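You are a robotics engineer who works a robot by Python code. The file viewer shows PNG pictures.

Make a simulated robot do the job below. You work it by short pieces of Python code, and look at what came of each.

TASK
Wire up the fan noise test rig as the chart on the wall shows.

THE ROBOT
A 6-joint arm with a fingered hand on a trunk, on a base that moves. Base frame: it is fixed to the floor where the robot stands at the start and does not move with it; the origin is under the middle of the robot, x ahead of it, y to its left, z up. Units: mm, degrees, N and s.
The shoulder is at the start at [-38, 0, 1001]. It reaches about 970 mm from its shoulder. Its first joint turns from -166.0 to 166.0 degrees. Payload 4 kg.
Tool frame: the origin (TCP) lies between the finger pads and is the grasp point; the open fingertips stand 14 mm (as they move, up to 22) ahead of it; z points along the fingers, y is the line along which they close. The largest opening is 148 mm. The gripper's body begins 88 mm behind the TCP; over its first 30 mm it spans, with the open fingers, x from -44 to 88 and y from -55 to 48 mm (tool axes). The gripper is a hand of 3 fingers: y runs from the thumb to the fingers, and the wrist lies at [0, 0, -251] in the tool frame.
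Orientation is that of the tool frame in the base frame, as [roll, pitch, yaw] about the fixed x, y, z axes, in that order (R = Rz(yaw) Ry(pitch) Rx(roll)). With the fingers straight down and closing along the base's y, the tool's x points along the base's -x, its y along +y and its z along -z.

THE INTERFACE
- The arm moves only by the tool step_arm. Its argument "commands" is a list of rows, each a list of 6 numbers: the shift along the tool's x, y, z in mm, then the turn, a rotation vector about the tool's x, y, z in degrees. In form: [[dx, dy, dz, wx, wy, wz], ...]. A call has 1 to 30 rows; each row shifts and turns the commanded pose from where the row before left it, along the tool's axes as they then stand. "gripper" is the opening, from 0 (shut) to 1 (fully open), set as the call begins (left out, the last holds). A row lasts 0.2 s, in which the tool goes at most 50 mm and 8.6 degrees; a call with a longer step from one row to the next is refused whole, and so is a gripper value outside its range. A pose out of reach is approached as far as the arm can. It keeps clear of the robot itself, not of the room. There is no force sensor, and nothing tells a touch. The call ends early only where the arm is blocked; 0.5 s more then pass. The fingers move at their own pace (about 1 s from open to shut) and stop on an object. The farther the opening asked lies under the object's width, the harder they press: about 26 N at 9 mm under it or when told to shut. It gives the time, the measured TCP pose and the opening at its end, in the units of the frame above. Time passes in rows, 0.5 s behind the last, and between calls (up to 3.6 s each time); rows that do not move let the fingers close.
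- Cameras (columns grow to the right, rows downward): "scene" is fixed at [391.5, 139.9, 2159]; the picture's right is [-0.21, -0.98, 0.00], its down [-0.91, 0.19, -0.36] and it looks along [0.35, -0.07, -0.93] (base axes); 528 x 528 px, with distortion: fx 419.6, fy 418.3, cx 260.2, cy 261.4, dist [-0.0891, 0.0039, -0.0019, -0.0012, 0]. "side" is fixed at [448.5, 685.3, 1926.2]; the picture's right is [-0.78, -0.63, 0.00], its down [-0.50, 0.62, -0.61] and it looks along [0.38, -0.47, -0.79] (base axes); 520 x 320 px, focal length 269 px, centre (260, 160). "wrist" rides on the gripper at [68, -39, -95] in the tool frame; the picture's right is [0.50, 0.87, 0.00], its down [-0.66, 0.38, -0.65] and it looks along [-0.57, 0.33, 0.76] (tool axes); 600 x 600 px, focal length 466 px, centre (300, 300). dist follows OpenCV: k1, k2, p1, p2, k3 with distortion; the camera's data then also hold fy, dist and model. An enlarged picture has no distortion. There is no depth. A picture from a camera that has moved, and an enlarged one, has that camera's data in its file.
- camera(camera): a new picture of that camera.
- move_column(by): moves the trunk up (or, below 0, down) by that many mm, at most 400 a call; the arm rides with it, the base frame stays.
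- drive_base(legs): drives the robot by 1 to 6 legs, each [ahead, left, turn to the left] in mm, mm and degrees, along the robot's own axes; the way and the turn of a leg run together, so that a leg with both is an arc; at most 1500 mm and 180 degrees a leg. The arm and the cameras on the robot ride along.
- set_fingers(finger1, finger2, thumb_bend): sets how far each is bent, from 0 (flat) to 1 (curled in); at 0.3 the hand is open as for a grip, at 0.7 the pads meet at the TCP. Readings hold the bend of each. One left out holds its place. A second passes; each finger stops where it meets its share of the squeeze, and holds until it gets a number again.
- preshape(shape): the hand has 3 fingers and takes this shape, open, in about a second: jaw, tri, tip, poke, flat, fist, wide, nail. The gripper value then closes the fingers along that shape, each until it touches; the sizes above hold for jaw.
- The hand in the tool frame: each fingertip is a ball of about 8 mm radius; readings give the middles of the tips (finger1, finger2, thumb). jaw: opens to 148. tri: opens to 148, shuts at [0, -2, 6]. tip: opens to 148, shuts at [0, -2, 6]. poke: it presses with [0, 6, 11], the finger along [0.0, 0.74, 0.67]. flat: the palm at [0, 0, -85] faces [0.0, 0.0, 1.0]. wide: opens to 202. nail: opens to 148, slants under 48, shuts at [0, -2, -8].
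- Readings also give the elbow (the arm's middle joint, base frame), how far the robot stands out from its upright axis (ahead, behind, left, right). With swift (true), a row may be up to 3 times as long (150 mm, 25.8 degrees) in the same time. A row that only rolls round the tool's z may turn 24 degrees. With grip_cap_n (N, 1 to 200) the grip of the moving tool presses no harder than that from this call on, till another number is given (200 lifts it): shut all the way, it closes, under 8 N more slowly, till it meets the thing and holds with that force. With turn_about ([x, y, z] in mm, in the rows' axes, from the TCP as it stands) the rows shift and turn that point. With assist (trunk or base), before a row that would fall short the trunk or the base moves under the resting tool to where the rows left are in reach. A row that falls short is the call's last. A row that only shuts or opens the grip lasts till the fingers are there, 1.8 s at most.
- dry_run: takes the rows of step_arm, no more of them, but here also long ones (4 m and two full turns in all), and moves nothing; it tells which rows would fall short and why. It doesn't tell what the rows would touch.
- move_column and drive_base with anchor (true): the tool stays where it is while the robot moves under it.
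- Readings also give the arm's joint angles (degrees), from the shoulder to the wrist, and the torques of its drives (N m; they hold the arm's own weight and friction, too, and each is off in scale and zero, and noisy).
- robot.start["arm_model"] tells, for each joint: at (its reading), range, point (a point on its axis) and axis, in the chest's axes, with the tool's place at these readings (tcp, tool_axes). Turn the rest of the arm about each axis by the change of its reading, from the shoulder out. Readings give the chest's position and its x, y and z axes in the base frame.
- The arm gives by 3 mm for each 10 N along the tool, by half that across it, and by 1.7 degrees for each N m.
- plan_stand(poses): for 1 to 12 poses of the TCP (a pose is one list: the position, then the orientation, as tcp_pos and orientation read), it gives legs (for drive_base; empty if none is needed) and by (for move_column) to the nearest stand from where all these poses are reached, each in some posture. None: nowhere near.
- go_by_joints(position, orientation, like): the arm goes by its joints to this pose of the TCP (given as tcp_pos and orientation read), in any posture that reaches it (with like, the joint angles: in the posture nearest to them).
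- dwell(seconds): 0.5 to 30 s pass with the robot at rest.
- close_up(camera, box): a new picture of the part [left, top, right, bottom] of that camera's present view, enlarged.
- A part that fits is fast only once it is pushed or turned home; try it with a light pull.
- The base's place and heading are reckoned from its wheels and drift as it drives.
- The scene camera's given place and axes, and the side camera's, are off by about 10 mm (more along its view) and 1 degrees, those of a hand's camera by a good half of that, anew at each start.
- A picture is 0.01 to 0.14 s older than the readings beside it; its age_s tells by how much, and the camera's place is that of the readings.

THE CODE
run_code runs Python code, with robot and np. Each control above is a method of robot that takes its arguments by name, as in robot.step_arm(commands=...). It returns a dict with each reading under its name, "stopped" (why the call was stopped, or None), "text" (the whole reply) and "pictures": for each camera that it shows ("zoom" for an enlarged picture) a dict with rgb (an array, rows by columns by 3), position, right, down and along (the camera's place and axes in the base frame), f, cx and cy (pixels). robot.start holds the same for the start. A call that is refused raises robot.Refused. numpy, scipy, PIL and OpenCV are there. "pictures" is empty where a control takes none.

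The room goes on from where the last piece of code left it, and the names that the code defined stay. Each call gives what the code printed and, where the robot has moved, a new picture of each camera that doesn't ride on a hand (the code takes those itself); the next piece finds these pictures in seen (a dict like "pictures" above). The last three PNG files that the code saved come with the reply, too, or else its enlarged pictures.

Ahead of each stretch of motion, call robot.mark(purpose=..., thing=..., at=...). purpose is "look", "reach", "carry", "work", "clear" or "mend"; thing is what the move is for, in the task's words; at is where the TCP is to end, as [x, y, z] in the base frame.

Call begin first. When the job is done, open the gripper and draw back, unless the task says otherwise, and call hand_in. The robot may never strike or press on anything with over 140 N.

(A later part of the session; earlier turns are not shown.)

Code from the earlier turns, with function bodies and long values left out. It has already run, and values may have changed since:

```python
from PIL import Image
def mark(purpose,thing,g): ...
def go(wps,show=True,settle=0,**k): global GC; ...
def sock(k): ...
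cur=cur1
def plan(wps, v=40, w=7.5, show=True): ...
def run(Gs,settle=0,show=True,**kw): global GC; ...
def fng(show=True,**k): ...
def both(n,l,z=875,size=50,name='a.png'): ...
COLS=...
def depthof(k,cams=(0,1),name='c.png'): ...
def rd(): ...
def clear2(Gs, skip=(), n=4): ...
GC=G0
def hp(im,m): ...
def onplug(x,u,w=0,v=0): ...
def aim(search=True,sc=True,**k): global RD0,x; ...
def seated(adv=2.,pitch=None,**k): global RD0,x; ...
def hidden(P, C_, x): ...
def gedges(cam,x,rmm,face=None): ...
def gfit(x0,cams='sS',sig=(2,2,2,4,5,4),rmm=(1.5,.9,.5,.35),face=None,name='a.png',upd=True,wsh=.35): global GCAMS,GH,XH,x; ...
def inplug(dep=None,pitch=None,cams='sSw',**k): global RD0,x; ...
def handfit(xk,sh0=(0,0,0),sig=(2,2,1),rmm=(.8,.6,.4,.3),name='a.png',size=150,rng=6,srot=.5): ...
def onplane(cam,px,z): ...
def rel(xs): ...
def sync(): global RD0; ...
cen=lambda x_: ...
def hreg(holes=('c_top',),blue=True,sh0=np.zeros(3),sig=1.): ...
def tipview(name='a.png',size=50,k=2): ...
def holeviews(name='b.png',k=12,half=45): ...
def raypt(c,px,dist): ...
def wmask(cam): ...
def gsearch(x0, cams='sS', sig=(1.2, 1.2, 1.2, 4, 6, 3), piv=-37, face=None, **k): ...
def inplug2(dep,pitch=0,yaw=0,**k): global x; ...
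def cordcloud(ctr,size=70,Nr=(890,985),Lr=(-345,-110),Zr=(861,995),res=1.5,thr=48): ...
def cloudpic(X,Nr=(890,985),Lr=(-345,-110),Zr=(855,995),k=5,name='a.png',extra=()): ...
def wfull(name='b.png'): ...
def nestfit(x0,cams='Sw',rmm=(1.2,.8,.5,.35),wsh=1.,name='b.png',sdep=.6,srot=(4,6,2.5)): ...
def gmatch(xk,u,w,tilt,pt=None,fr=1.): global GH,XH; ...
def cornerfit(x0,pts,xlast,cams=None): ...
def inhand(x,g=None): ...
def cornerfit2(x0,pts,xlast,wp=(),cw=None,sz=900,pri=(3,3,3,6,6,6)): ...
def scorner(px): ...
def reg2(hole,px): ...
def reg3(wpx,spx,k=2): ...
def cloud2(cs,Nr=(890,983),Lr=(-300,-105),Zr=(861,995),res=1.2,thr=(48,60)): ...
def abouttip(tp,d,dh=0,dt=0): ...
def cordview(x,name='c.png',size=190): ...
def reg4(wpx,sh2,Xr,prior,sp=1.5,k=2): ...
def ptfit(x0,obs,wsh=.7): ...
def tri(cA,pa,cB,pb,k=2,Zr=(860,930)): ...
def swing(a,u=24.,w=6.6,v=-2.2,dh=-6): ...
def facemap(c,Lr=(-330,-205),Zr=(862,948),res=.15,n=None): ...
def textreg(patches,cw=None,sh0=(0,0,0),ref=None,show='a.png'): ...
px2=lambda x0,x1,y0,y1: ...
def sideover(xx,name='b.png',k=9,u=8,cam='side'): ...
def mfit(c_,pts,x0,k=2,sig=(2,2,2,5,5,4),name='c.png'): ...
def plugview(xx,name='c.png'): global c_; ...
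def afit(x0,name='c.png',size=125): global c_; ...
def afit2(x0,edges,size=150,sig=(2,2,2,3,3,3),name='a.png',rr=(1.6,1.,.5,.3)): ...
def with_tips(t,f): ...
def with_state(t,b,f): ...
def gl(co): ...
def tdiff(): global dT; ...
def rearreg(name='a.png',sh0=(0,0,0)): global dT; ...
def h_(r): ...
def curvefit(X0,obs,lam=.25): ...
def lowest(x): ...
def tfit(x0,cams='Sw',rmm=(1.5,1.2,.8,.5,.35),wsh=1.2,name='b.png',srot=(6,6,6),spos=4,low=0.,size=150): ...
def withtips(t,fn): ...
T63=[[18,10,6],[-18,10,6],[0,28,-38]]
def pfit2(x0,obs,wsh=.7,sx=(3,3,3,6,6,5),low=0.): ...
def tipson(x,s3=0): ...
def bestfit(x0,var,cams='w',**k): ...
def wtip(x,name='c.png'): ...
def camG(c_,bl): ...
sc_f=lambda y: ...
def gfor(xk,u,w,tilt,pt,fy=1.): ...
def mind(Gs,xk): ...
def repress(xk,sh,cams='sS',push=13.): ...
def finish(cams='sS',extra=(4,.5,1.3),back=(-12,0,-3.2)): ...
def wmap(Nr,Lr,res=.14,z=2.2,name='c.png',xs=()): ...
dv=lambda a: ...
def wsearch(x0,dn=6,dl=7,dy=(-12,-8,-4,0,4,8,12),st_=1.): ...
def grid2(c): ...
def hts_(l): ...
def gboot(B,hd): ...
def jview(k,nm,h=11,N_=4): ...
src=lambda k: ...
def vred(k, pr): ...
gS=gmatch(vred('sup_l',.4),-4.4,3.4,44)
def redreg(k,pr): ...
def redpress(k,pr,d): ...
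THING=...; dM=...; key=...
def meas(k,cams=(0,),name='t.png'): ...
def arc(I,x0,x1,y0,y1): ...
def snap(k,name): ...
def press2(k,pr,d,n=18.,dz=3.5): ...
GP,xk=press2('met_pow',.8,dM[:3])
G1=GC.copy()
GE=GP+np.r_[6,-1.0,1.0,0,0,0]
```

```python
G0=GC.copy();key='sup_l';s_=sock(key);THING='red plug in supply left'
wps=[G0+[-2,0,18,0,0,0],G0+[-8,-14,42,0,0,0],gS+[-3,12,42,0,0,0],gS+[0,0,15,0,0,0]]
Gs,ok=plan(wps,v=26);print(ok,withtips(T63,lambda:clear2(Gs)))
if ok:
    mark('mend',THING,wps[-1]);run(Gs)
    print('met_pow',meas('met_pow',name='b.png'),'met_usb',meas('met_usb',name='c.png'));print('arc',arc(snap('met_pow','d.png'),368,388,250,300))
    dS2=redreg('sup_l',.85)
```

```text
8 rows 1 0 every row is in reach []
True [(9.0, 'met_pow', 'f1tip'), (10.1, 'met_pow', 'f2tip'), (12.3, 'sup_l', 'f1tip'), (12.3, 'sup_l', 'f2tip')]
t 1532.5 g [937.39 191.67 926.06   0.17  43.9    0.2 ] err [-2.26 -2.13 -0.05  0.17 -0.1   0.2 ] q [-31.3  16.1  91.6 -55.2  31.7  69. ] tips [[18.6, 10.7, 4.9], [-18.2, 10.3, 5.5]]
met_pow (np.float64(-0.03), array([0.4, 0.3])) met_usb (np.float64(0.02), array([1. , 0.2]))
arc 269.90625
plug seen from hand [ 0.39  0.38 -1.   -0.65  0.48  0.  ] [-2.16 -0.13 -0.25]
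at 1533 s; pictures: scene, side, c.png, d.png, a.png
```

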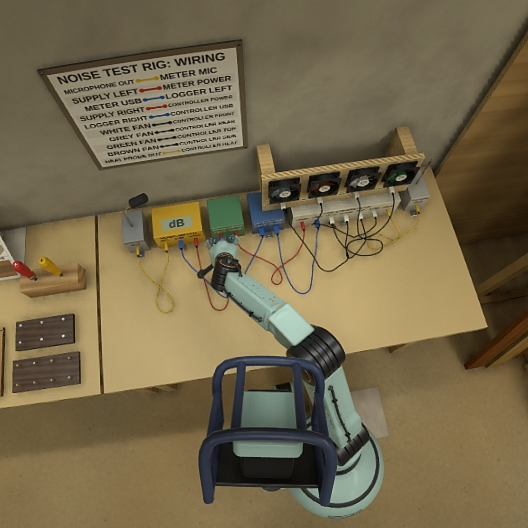

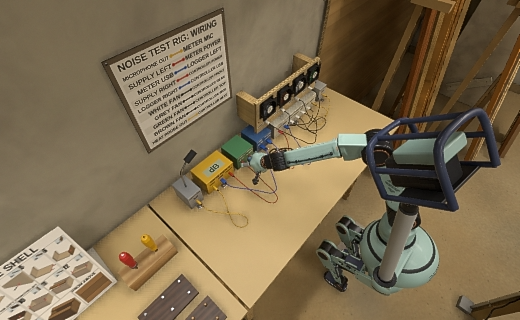

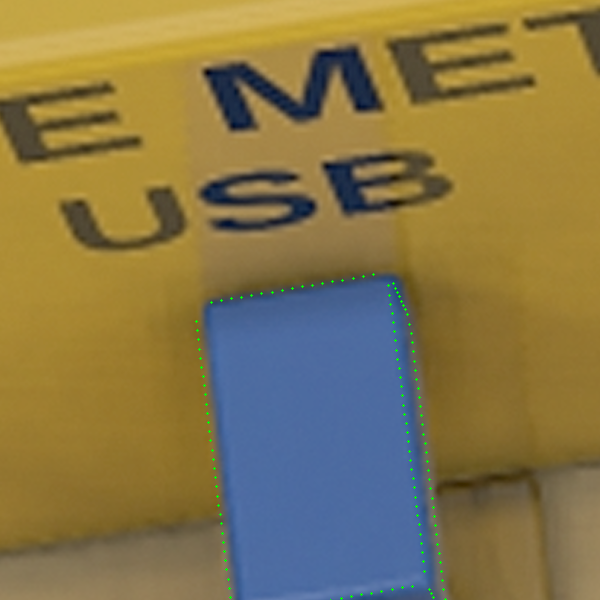

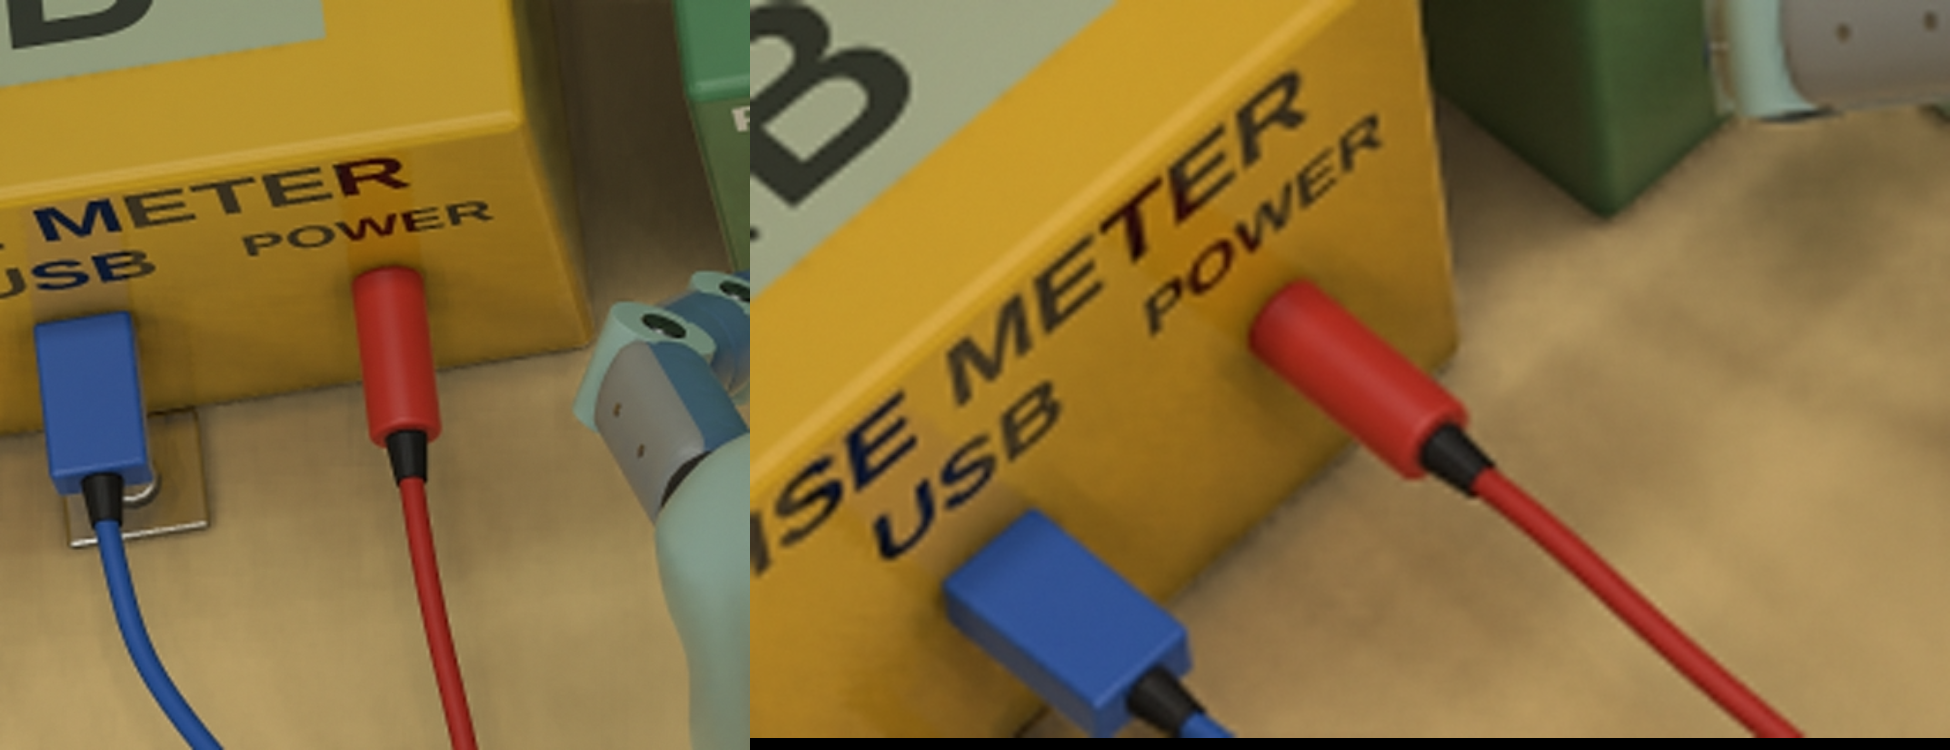

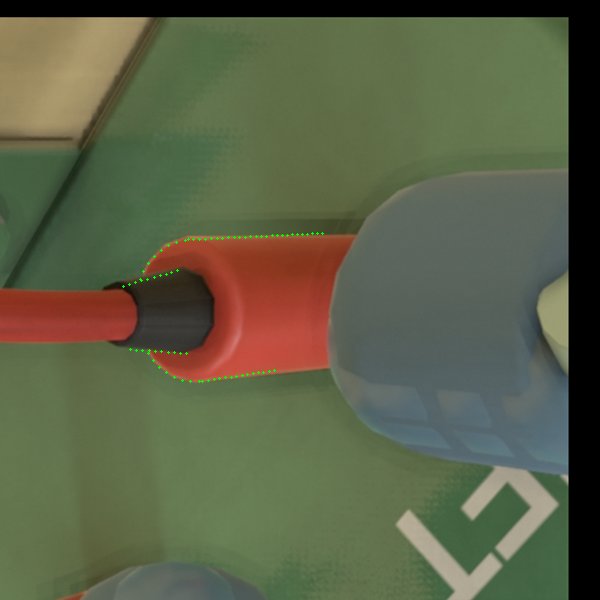

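```python
def press2(k,pr,d,n=19.,dz=3.3,dl=-1.8):
    xk=vred(k,pr);xk[:3]+=d;gF=gmatch(xk,-4.6,3.6,44);mark('mend',THING,gF+[n,dl,dz,0,0,0]);go([gF],cmd=True,v=7,settle=1)
    fng(a=.68,b=.68);print(tipson(xk),cur['joint torques']);I0=snap(k,'b.png');print('arc0',arc(I0,368,388,250,300))
    G0=GC.copy();run(np.array([G0+np.r_[4*f,-.6*f,.6*f,0,0,0] for f in (.5,1)]));print(tipson(xk),cur['joint torques'])
    fng(a=.74,b=.74);T=np.array(cur['fingertips'])[:2];gap=T[0,0]-T[1,0];print('gap',gap,tipson(xk),cur['joint torques']);cordview(xk,'c.png');print('arc1',arc(snap(k,'d.png'),368,388,250,300))
    if not 13.5<gap<23: return None,xk
    G1=GC.copy();run(np.array([G1+(G0+np.r_[n,dl,dz,0,0,0]-G1)*f for f in (.2,.4,.6,.8,.92,1)]));print(cur['joint torques'],tipson(xk),cur['fingertips'],rd())
    print('arc2',arc(snap(k,'d.png'),368,388,250,300));return G0,xk
GP,xk=press2('sup_l',.85,dS2[:3])
```

```text
t 1533.5 g [937.42 191.17 909.76   0.07  43.9    0.2 ] err [-1.97 -3.01 -0.55  0.07 -0.1   0.2 ] q [-31.1  17.   92.8 -58.1  30.4  72.3] tips [[18.6, 10.7, 4.9], [-18.2, 10.3, 5.5]]
t 1534.7 bend [0.69, 0.68, 1.0] [[9.6, 4.7, 6.5], [-11.4, 5.7, 5.9], [-0.5, 28.0, -39.1]] w 37.4
[[-8.5, 9.6, -0.7], [-8.2, -11.4, 0.4]] [1.28, -17.96, 0.75, -6.53, -0.31, 0.23, 0.08]
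arc0 271.5622950819672
t 1535.6 g [940.71 193.67 910.27   0.17  43.8    0.1 ] err [-2.68  0.08 -0.65  0.17 -0.2   0.1 ] q [-30.9  17.4  92.  -57.3  30.4  71.3] tips [[11.0, 4.8, 5.7], [-9.9, 5.6, 6.5]]
[[-5.0, 10.4, 0.5], [-3.8, -10.5, 0.5]] [1.45, -19.08, 0.28, -7.89, -0.66, -0.14, 0.17]
t 1536.5 bend [0.71, 0.7, 1.0] [[8.2, 1.1, 5.3], [-8.6, 4.0, 4.9], [0.0, 27.4, -40.0]] w 37.3
gap 16.799999999999997 [[-7.9, 7.6, -1.8], [-6.1, -9.2, 0.5]] [1.44, -18.78, 0.42, -8.13, -0.55, -0.13, 0.11]
arc1 271.5408496732026
t 1538.1 g [949.65 190.42 915.17   0.07  43.5    0.2 ] err [-8.74 -1.96  1.55  0.07 -0.5   0.2 ] q [-30.2  18.4  89.4 -54.2  30.8  67.5] tips [[9.1, -7.9, 0.8], [-6.7, -3.9, 1.5]]
[5.86, -19.06, 0.42, -12.4, -1.91, -1.05, 0.11] [[-2.5, 7.3, -2.1], [0.8, -8.5, 0.2]] [[9.1, -7.9, 0.8], [-6.7, -3.9, 1.5], [-0.1, 26.6, -42.3]] [-8.64  0.04  1.35]
arc2 271.0250965250965
at 1538 s; pictures: scene, side, b.png, c.png, d.png
```

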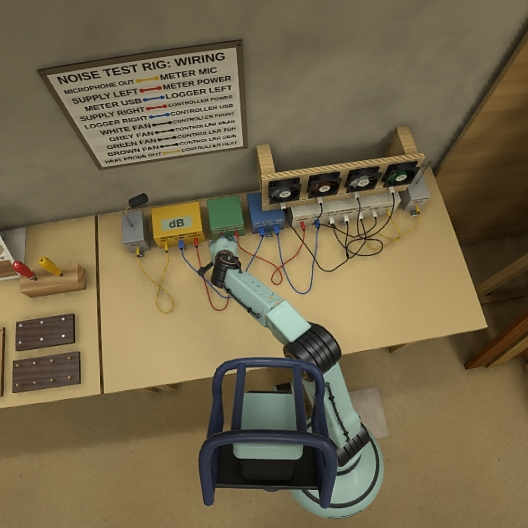

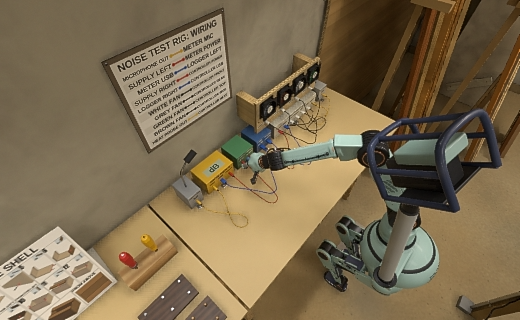

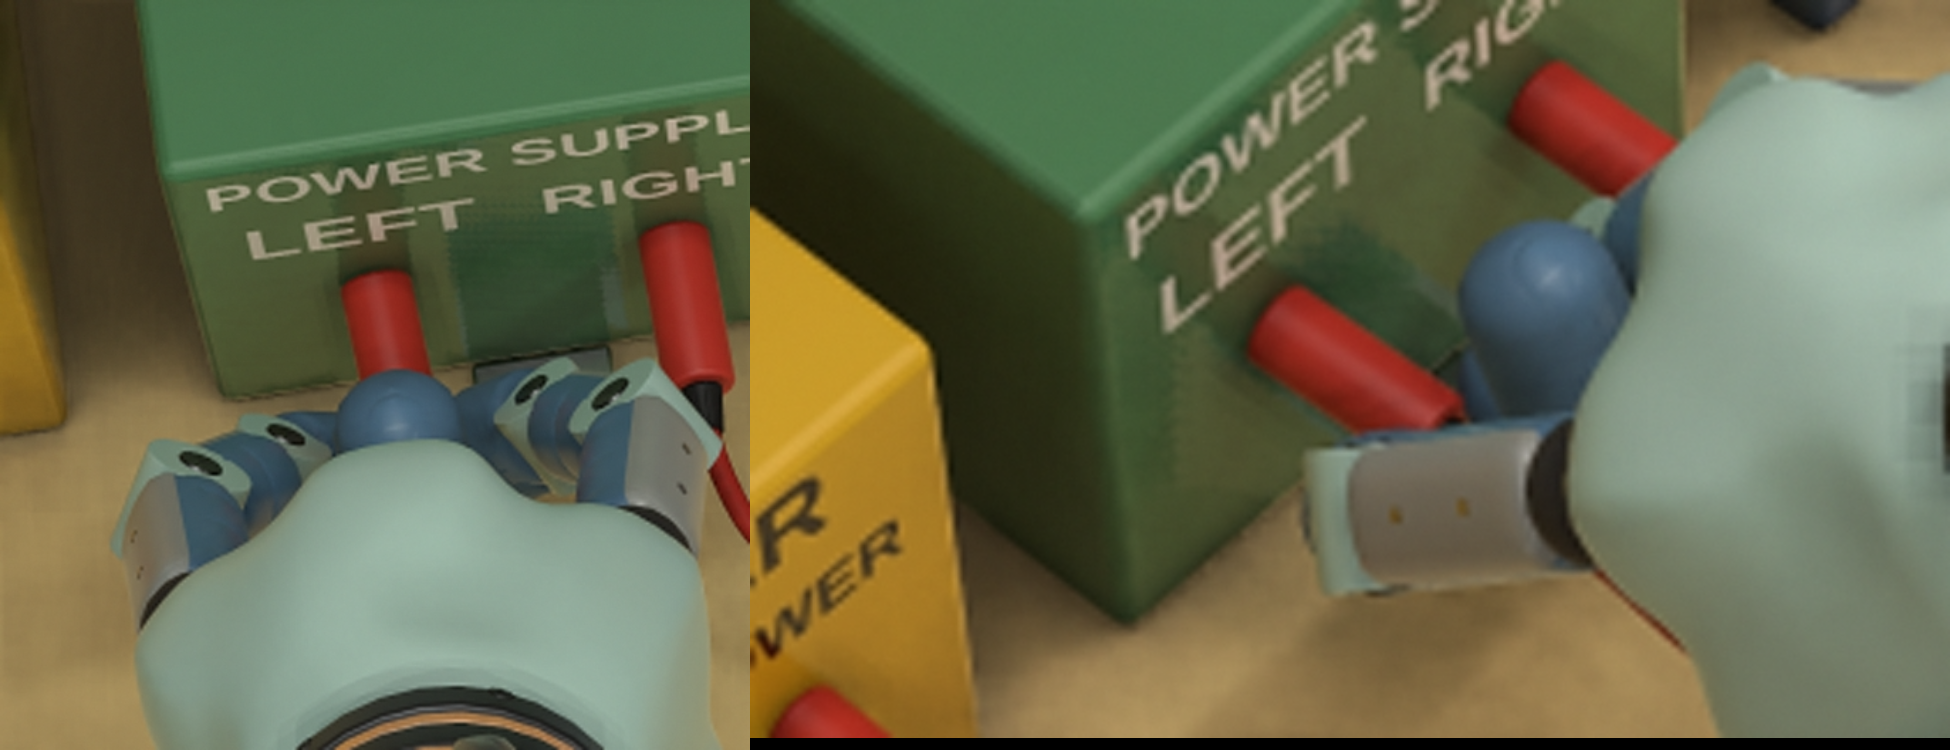

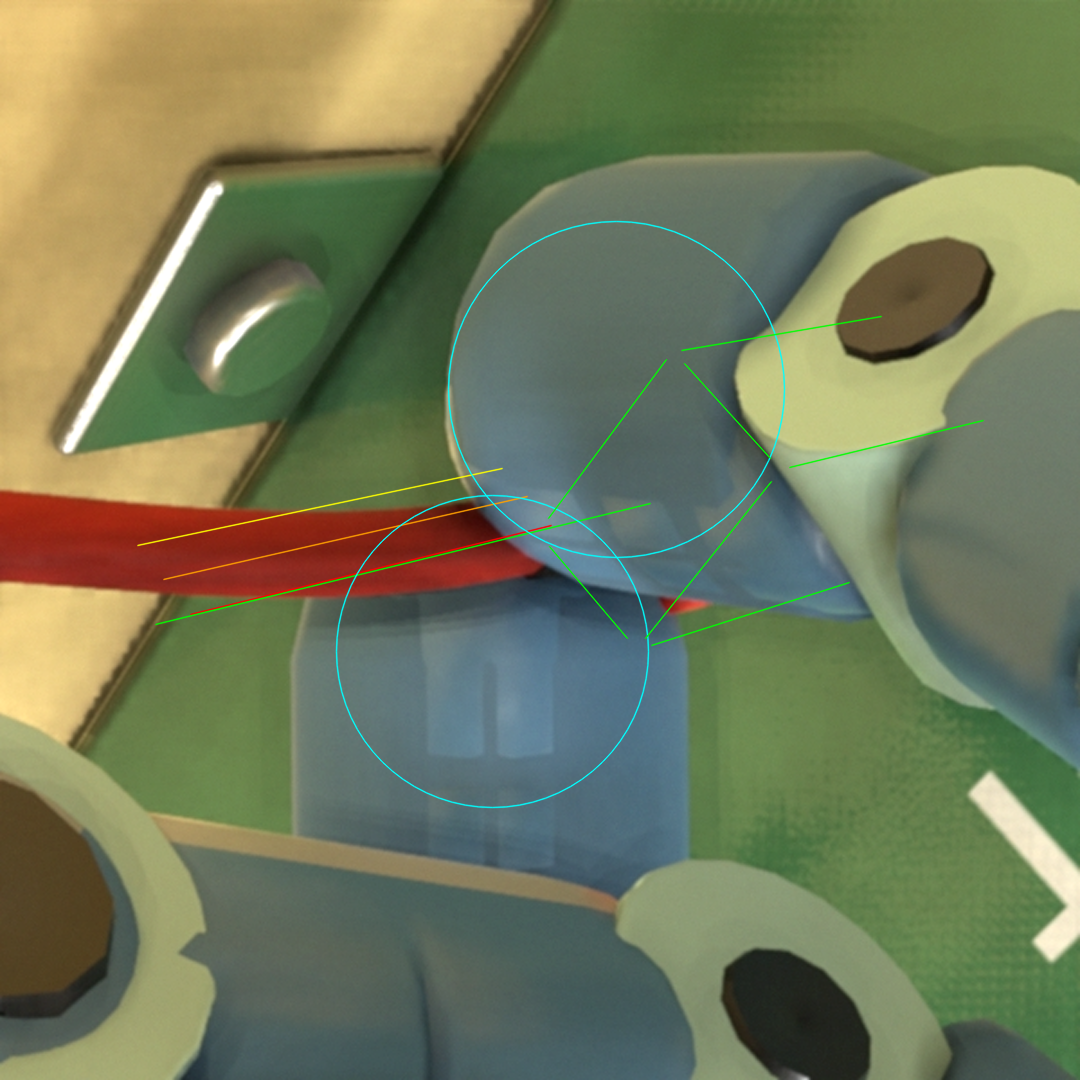

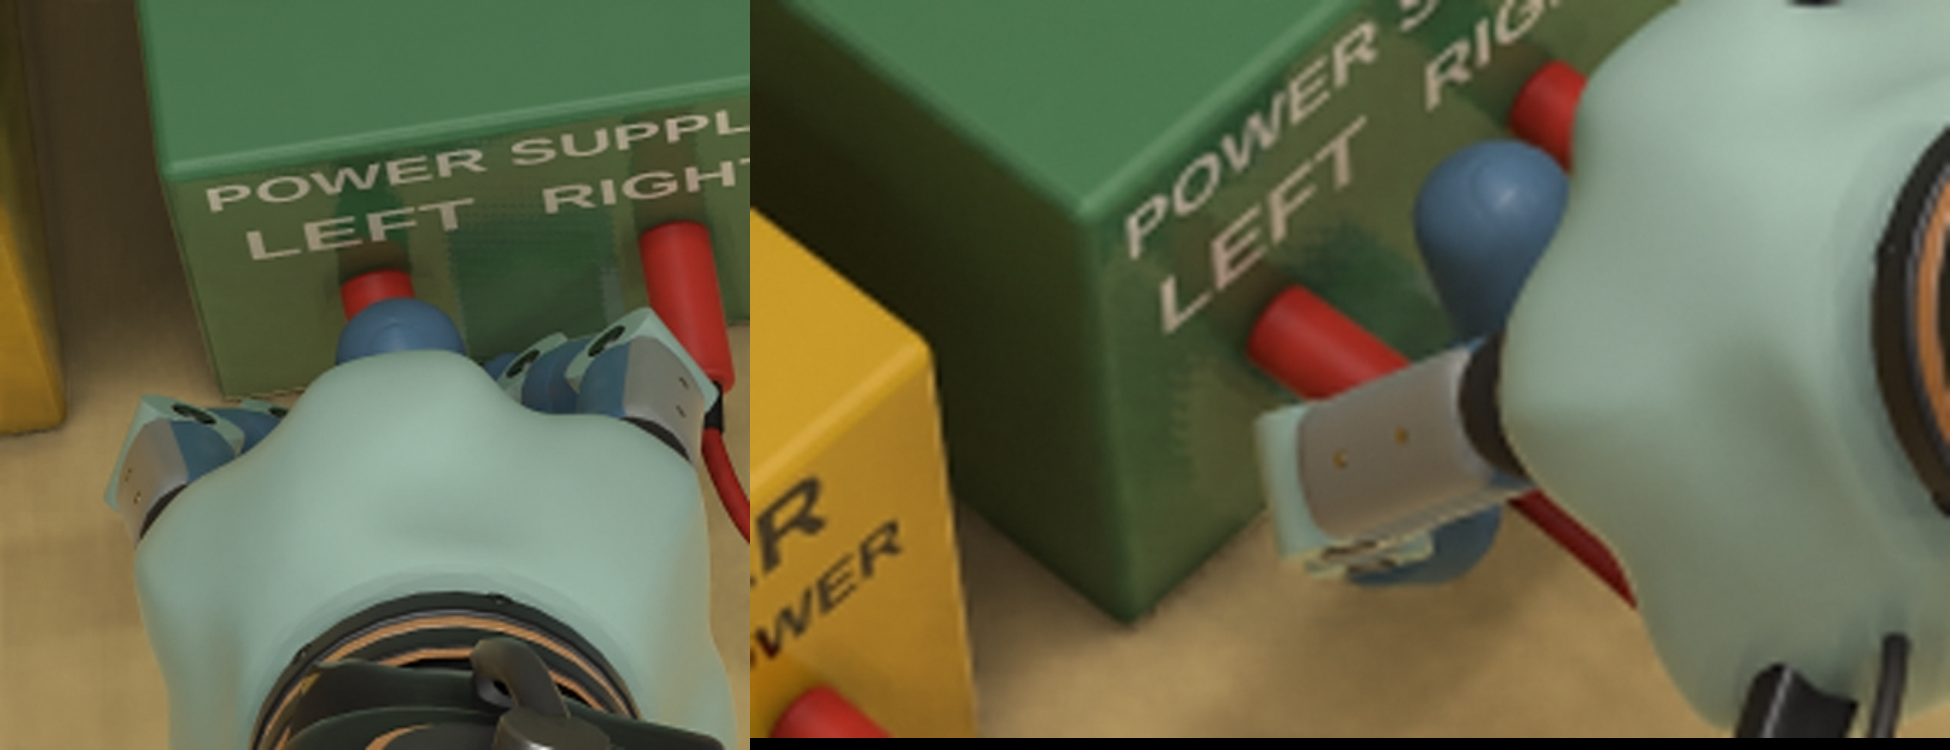

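```python
G1=GC.copy();run(np.array([G1+np.r_[1.5*f,2.8*f,.6*f,0,0,0] for f in (.5,1)]));print(cur['joint torques'],tipson(xk),cur['fingertips'],rd())
print('arc3',arc(snap('sup_l','d.png'),368,388,250,300));cordview(xk,'c.png')
```

```text
t 1538.7 g [950.84 192.61 916.07  -0.03  43.5    0.1 ] err [-9.05 -2.58  1.85 -0.03 -0.5   0.1 ] q [-30.3  18.8  88.8 -54.   31.2  67.4] tips [[9.0, -9.7, 1.1], [-6.6, -4.5, 1.1]]
[3.87, -18.3, 0.51, -12.88, -1.77, -1.77, 0.1] [[-2.1, 10.0, -2.9], [1.6, -5.6, 0.7]] [[9.0, -9.7, 1.1], [-6.6, -4.5, 1.1], [0.4, 27.9, -41.3]] [-8.95 -0.58  1.65]
arc3 268.2409638554217
at 1539 s; pictures: scene, side, d.png, c.png
```

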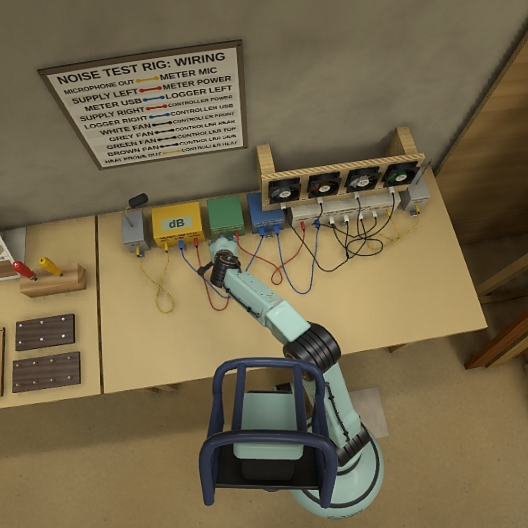

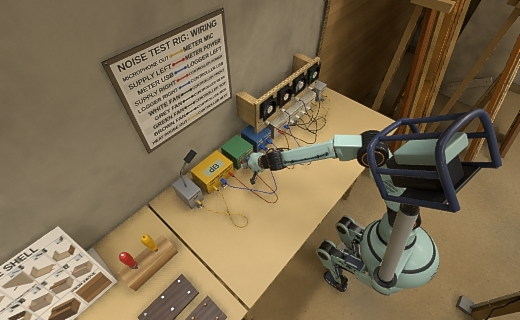

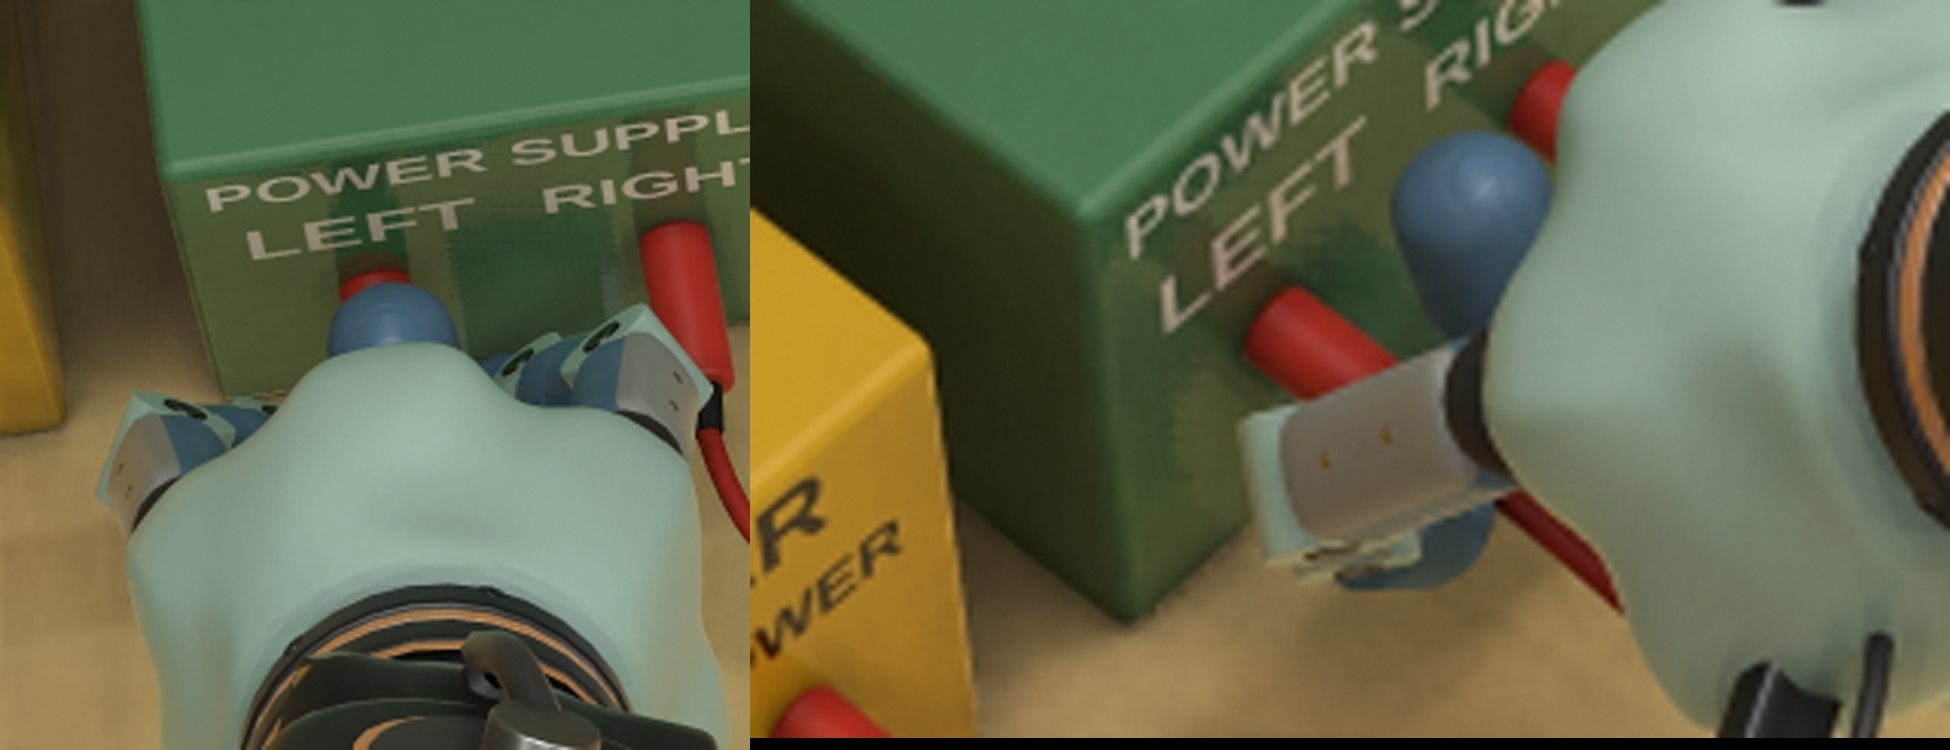

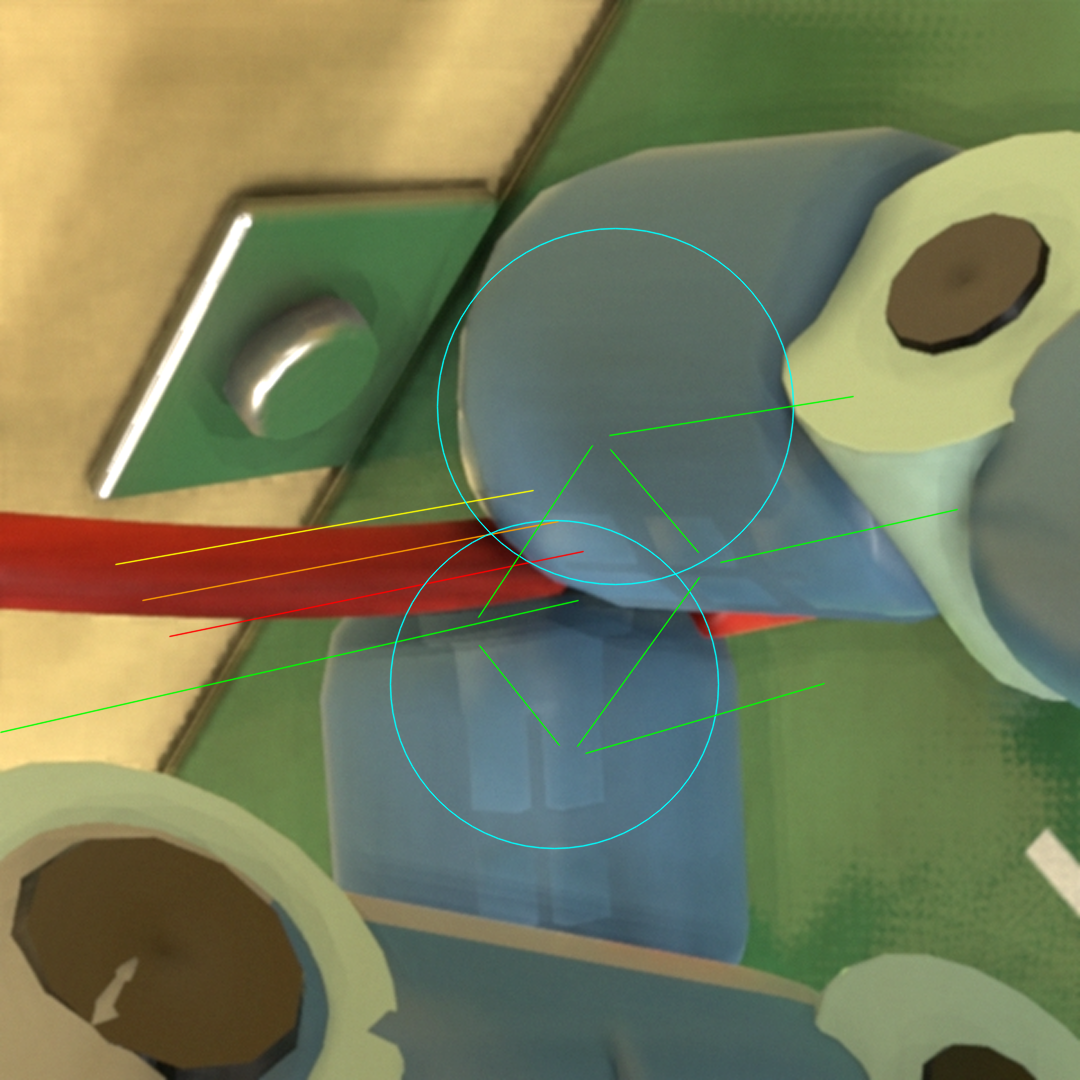

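```python
G1=GC.copy();run(np.array([G1+np.r_[.8*f,-2.0*f,.2*f,0,0,0] for f in (.5,1)]));print(cur['joint torques'],tipson(xk),rd())
a4=arc(snap('sup_l','b.png'),368,388,250,300);print('arc4',a4)
if a4<268.8:
    G1=GC.copy();GE=GP+np.r_[7,-.4,1.2,0,0,0];mark('clear',THING,GE+[-8,0,42,0,0,0]);run(np.array([G1+(GE-G1)*f for f in (.3,.6,.85,1)]));print(cur['joint torques'],tipson(xk))
    fng(a=.63,b=.63);print(tipson(xk),'arc5',arc(snap('sup_l','d.png'),368,388,250,300))
```

```text
t 1539.5 g [951.16 192.21 916.57  -0.03  43.5    0.2 ] err [-9.53 -0.98  2.15 -0.03 -0.5   0.2 ] q [-30.2  18.7  88.8 -53.8  31.1  67.1] tips [[9.0, -9.7, 1.1], [-7.0, -6.1, 1.6]]
[5.17, -18.25, 0.36, -12.47, -1.92, -1.34, 0.03] [[-1.3, 8.0, -2.7], [1.6, -8.0, -0.6]] [-9.43  1.02  1.95]
arc4 267.0631313131313
t 1540.8 g [942.46 191.54 911.07   0.07  43.6    0.2 ] err [-3.93 -2.25 -0.45  0.07 -0.4   0.2 ] q [-30.7  17.6  91.5 -56.6  30.5  70.5] tips [[10.5, -0.8, 4.3], [-6.3, 1.7, 4.3]]
[0.51, -18.86, 0.5, -7.84, -0.58, -0.43, 0.1] [[-7.0, 10.1, -1.8], [-5.2, -6.7, -0.0]]
t 1542.1 bend [0.63, 0.63, 1.0] [[19.3, 10.0, 6.1], [-17.6, 10.3, 5.5], [0.4, 26.7, -41.9]] w 39.0
[[2.0, 18.9, 4.5], [1.8, -18.0, 5.1]] arc5 269.9046692607004
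at 1542 s; pictures: scene, side, b.png, d.png
```

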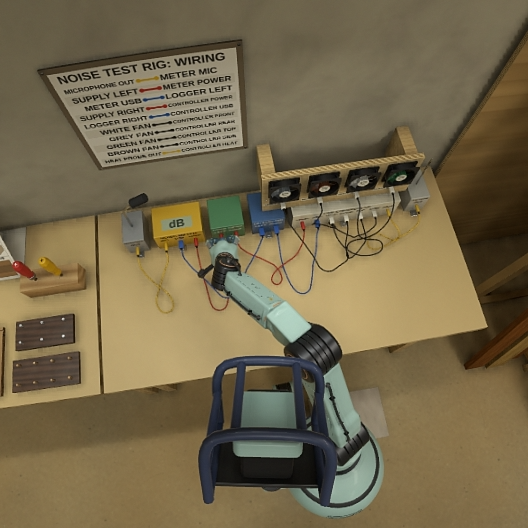

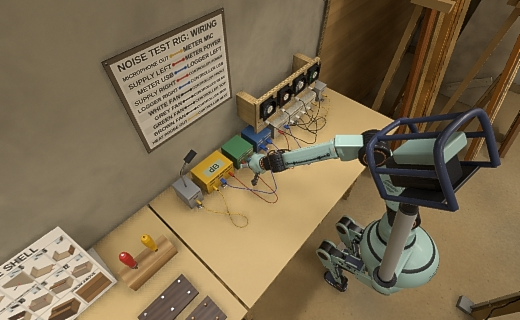

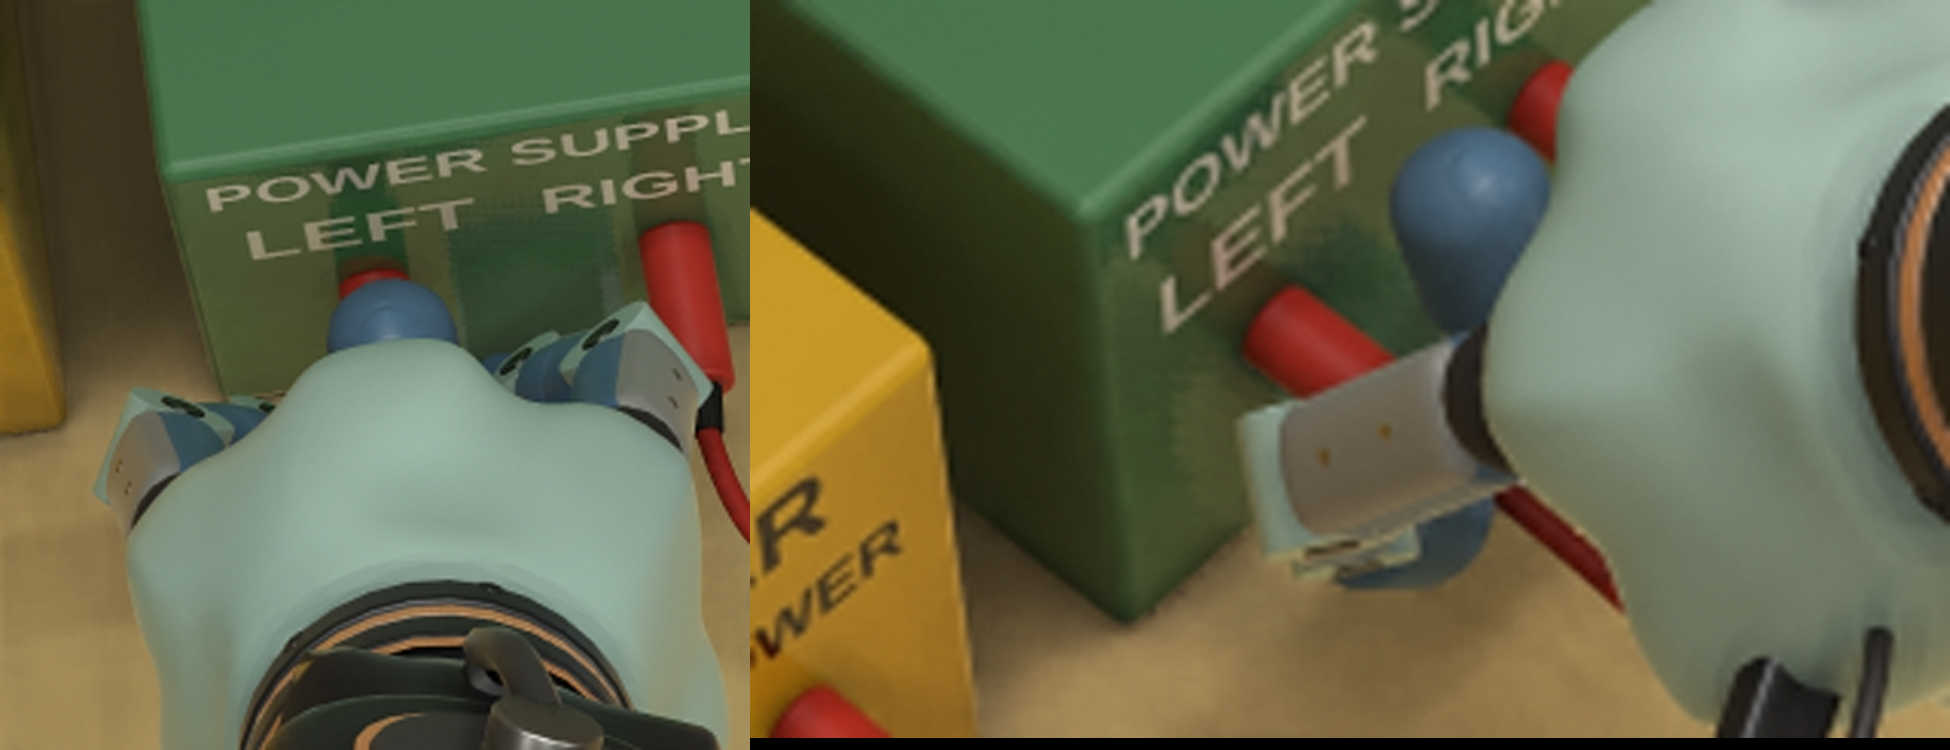

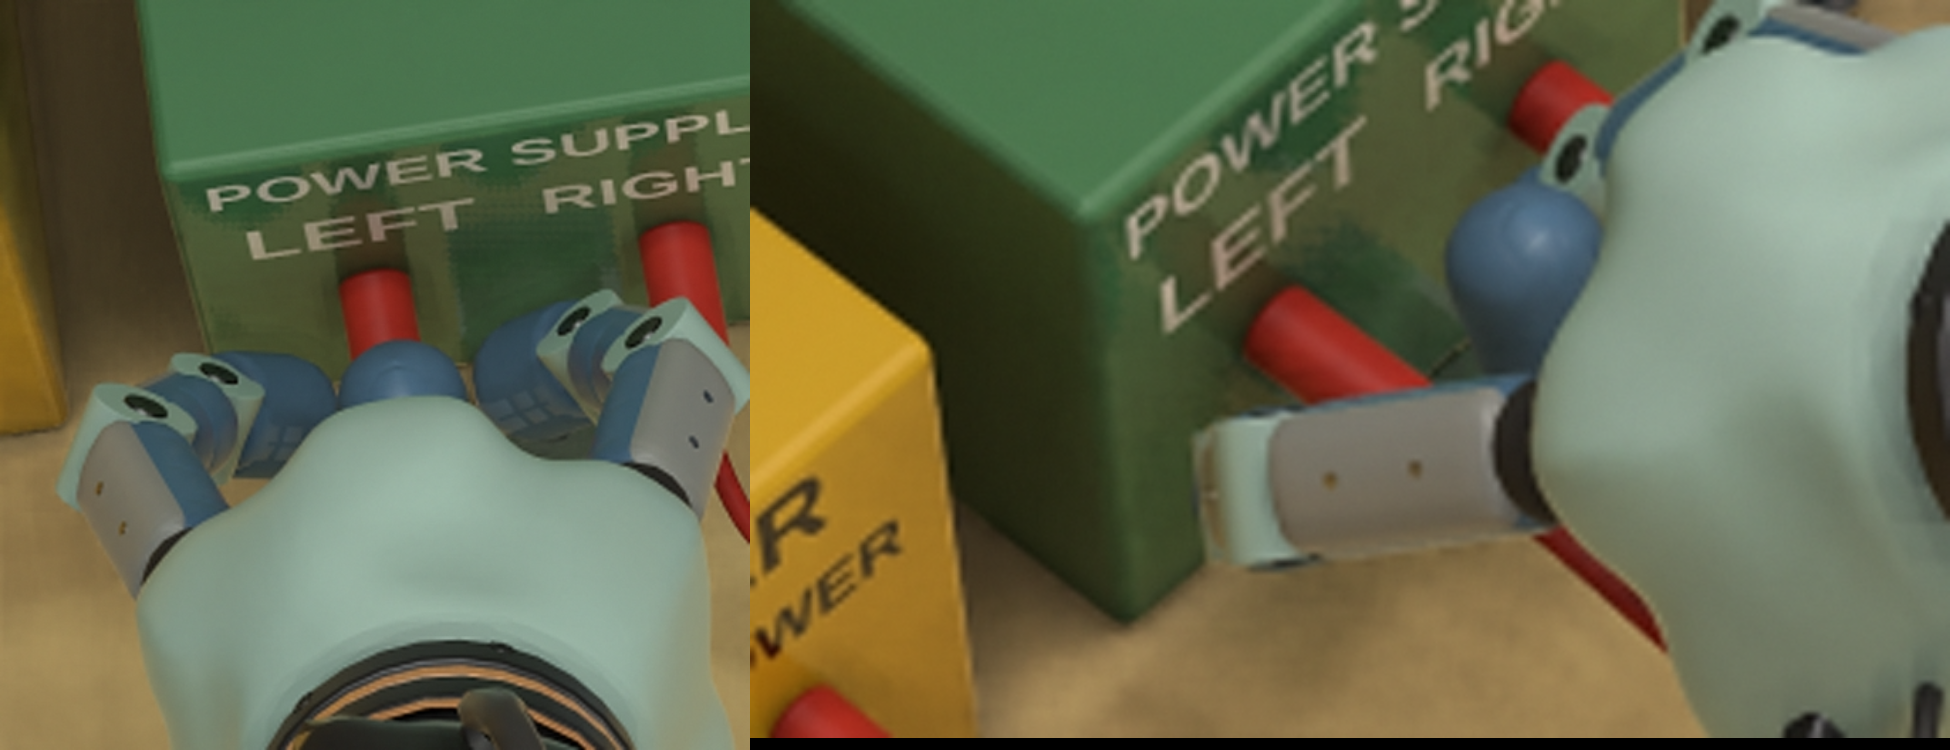

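```python
G0=GC.copy();gE=np.r_[790.,185,1060,0,40,0]
wps=[G0+[-3,0,18,0,0,0],G0+[-22,0,62,0,0,0],gE]
Gs,ok=plan(wps,v=36);print(ok,withtips(T63,lambda:clear2(Gs)))
if ok:
    mark('clear',THING,gE);run(Gs[:3]);run(Gs[3:]) if False else None
```

```text
9 rows 1 0 every row is in reach []
True [(12.8, 'sup_l', 'f1tip'), (12.8, 'sup_l', 'f2tip'), (19.6, 'device', 'f1tip'), (19.6, 'device', 'f2tip')]
t 1543.3 g [914.38 191.26 985.86   0.17  43.9    0.1 ] err [-1.68 -2.43  1.4   0.17 -0.05  0.1 ] q [-33.6  10.2  90.8 -48.9  37.6  62. ] tips [[19.3, 10.0, 6.1], [-17.6, 10.3, 5.5]]
at 1543 s; pictures: scene, side
```

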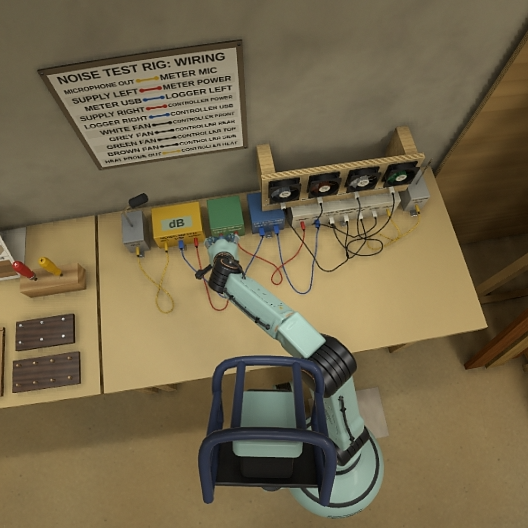

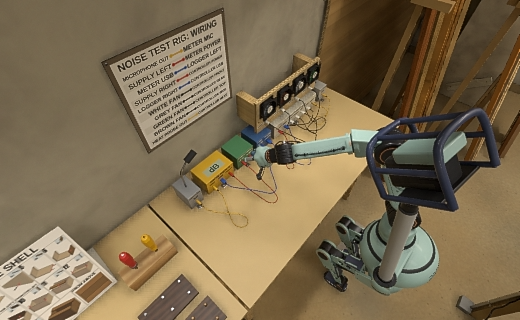

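```python
go([gE],cmd=True,v=32,gripper=1.0,settle=1);print(cur['fingertips'],cur['width'])
print(list(COLS))
for k in COLS:
    try:
        print(k,COLS[k],meas(k,name='t.png') if COLS[k]!='white' else '',depthof(k) if COLS[k]=='white' else '')
    except Exception as e: print(k,'err',e)
print('arc',arc(snap('sup_l','d.png'),368,388,250,300))
```

```text
t 1545.2 g [ 787.93  182.28 1058.95   -0.23   40.     -0.1 ] err [-2.07 -2.72 -1.05 -0.23  0.   -0.1 ] q [-44.8  -6.3 100.2 -45.2  52.7  62.3] tips [[70.3, 40.8, 5.5], [-70.9, 41.4, 5.1]]
[[70.3, 40.8, 5.5], [-70.9, 41.4, 5.1], [0.5, -81.7, 6.4]] 147.8
['mic_out', 'met_mic', 'met_usb', 'met_pow', 'sup_l', 'sup_r', 'log_l', 'log_r', 'c_pow', 'c_usb', 'c_front', 'c_rear', 'c_top', 'c_side', 'c_heat', 'heat_out', 'b_mic', 'b_met', 'b_sup', 'b_log', 'b_con', 'b_heat', 'f_brown', 'f_white', 'f_green', 'f_grey', 'pA', 'pB', 'pC', 'pD', 'pE', 'pF', 'pG', 'pH', 'pI', 'r1a', 'r1b', 'r2a', 'r2b', 'y1a', 'y1b', 'r1c']
mic_out yellow (np.float64(0.02), array([0.7, 0.5])) 
met_mic yellow (np.float64(-0.3), array([ 0.3, -0. ])) 
met_usb blue (np.float64(0.03), array([1. , 0.3])) 
met_pow red (np.float64(-0.02), array([0.4, 0.2])) 
sup_l red (np.float64(-0.1), array([ 2.1, -0.1])) 
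sup_r red (np.float64(0.23), array([1.4, 0. ])) 
log_l blue (np.float64(0.4), array([-0.1, -1.6])) 
log_r blue (np.float64(-0.26), array([-0.3,  0.2])) 
c_pow red (np.float64(0.46), array([-0.6, -0.1])) 
c_usb blue (np.float64(0.17), array([-0.5,  0.7])) 
c_front depth 7.6 of 7.9 off [0.13 0.16] [ 0.51  1.46 -0.59]
c_front white  7.6
c_rear depth 7.9 of 7.9 off [0.11 0.07] [0.35 0.8  0.12]
c_rear white  7.9
c_top depth 8.1 of 7.9 off [-0.4   0.09] [ 0.29  1.09 -0.56]
c_top white  8.1
c_side depth 7.8 of 7.9 off [0.19 0.14] [ 0.51  2.1  -0.99]
c_side white  7.8
c_heat yellow (np.float64(0.44), array([ 0.5, -1. ])) 
heat_out yellow (np.float64(0.37), array([-0.6,  0.2])) 
b_mic depth 17.4 of 7.9 off [ 0.59 -0.47] [ 1.14 -1.04 -0.1 ]
b_mic white  17.4
b_met depth 16.7 of 7.9 off [3.72 0.27] [8.92 0.47 2.04]
b_met white  16.7
b_sup depth 26.2 of 7.9 off [-2.39  0.26] [-3.48 -0.14 -0.15]
b_sup white  26.2
b_log depth 33.7 of 7.9 off [-0.73  0.06] [-1.25 -0.31 -0.32]
b_log white  33.7
b_con depth 17.7 of 7.9 off [ 0.05 -0.43] [-0.37 -0.06  0.86]
b_con white  17.7
b_heat depth 17.8 of 7.9 off [ 1.57 -0.82] [-0.29 -0.17  0.52]
b_heat white  17.8
f_brown depth 8.0 of 7.9 off [-0.58  0.38] [ 0.41  1.1  -0.4 ]
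f_brown white  8.0
f_white depth 7.7 of 7.9 off [-1.02  0.42] [2.87 0.73 0.15]
f_white white  7.7
f_green depth 7.6 of 7.9 off [-0.55  0.38] [0.36 2.5  0.79]
f_green white  7.6
f_grey depth 7.6 of 7.9 off [0.04 0.54] [ 0.56  2.27 -0.1 ]
f_grey white  7.6
pA depth 5.0 of 7.9 off [0.36 0.05] [ 1.2   0.12 -0.14]
pA white  5.0
pB depth 6.7 of 7.9 off [-0.1   0.02] [-0.32  0.05 -0.06]
pB white  6.7
pC depth 7.6 of 7.9 off [-0.19 -0.04] [-0.44 -0.1   0.12]
pC white  7.6
pD depth 7.0 of 7.9 off [-0.08 -0.07] [ 0.21 -0.24 -0.01]
pD white  7.0
pE depth 7.2 of 7.9 off [0.46 0.07] [ 0.63  0.19 -0.07]
pE white  7.2
pF depth 8.1 of 7.9 off [-0.03 -0.01] [ 0.17 -0.11  0.16]
pF white  8.1
pG depth 6.7 of 7.9 off [0.07 0.29] [ 0.56 -0.17  1.54]
pG white  6.7
pH depth 6.2 of 7.9 off [-0.02 -0.04] [-0.39 -0.09 -0.09]
pH white  6.2
pI depth 24.3 of 7.9 off [ 0.97 -0.06] [ 1.13 -0.16 -0.15]
pI white  24.3
r1a depth 7.2 of 7.9 off [-0.03 -0.  ] [-0.03  0.   -0.08]
r1a white  7.2
r1b depth 7.8 of 7.9 off [0.14 0.02] [-0.13  0.11 -0.06]
r1b white  7.8
r2a depth 5.9 of 7.9 off [ 0.12 -0.03] [ 0.08 -0.   -0.05]
r2a white  5.9
r2b depth -13.7 of 7.9 off [ 0.07 -0.21] [-0.4  -0.22  0.51]
r2b white  -13.7
y1a depth 6.1 of 7.9 off [ 0.1  -0.18] [ 0.88 -0.86  0.18]
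y1a white  6.1
y1b depth 0.8 of 7.9 off [-0.06  0.02] [-0.   -0.06 -0.15]
y1b white  0.8
r1c depth 7.9 of 7.9 off [-0.21 -0.08] [-0.39 -0.19 -0.15]
r1c white  7.9
arc 269.6238532110092
at 1545 s; pictures: scene, side, t.png, c.png, d.png
```

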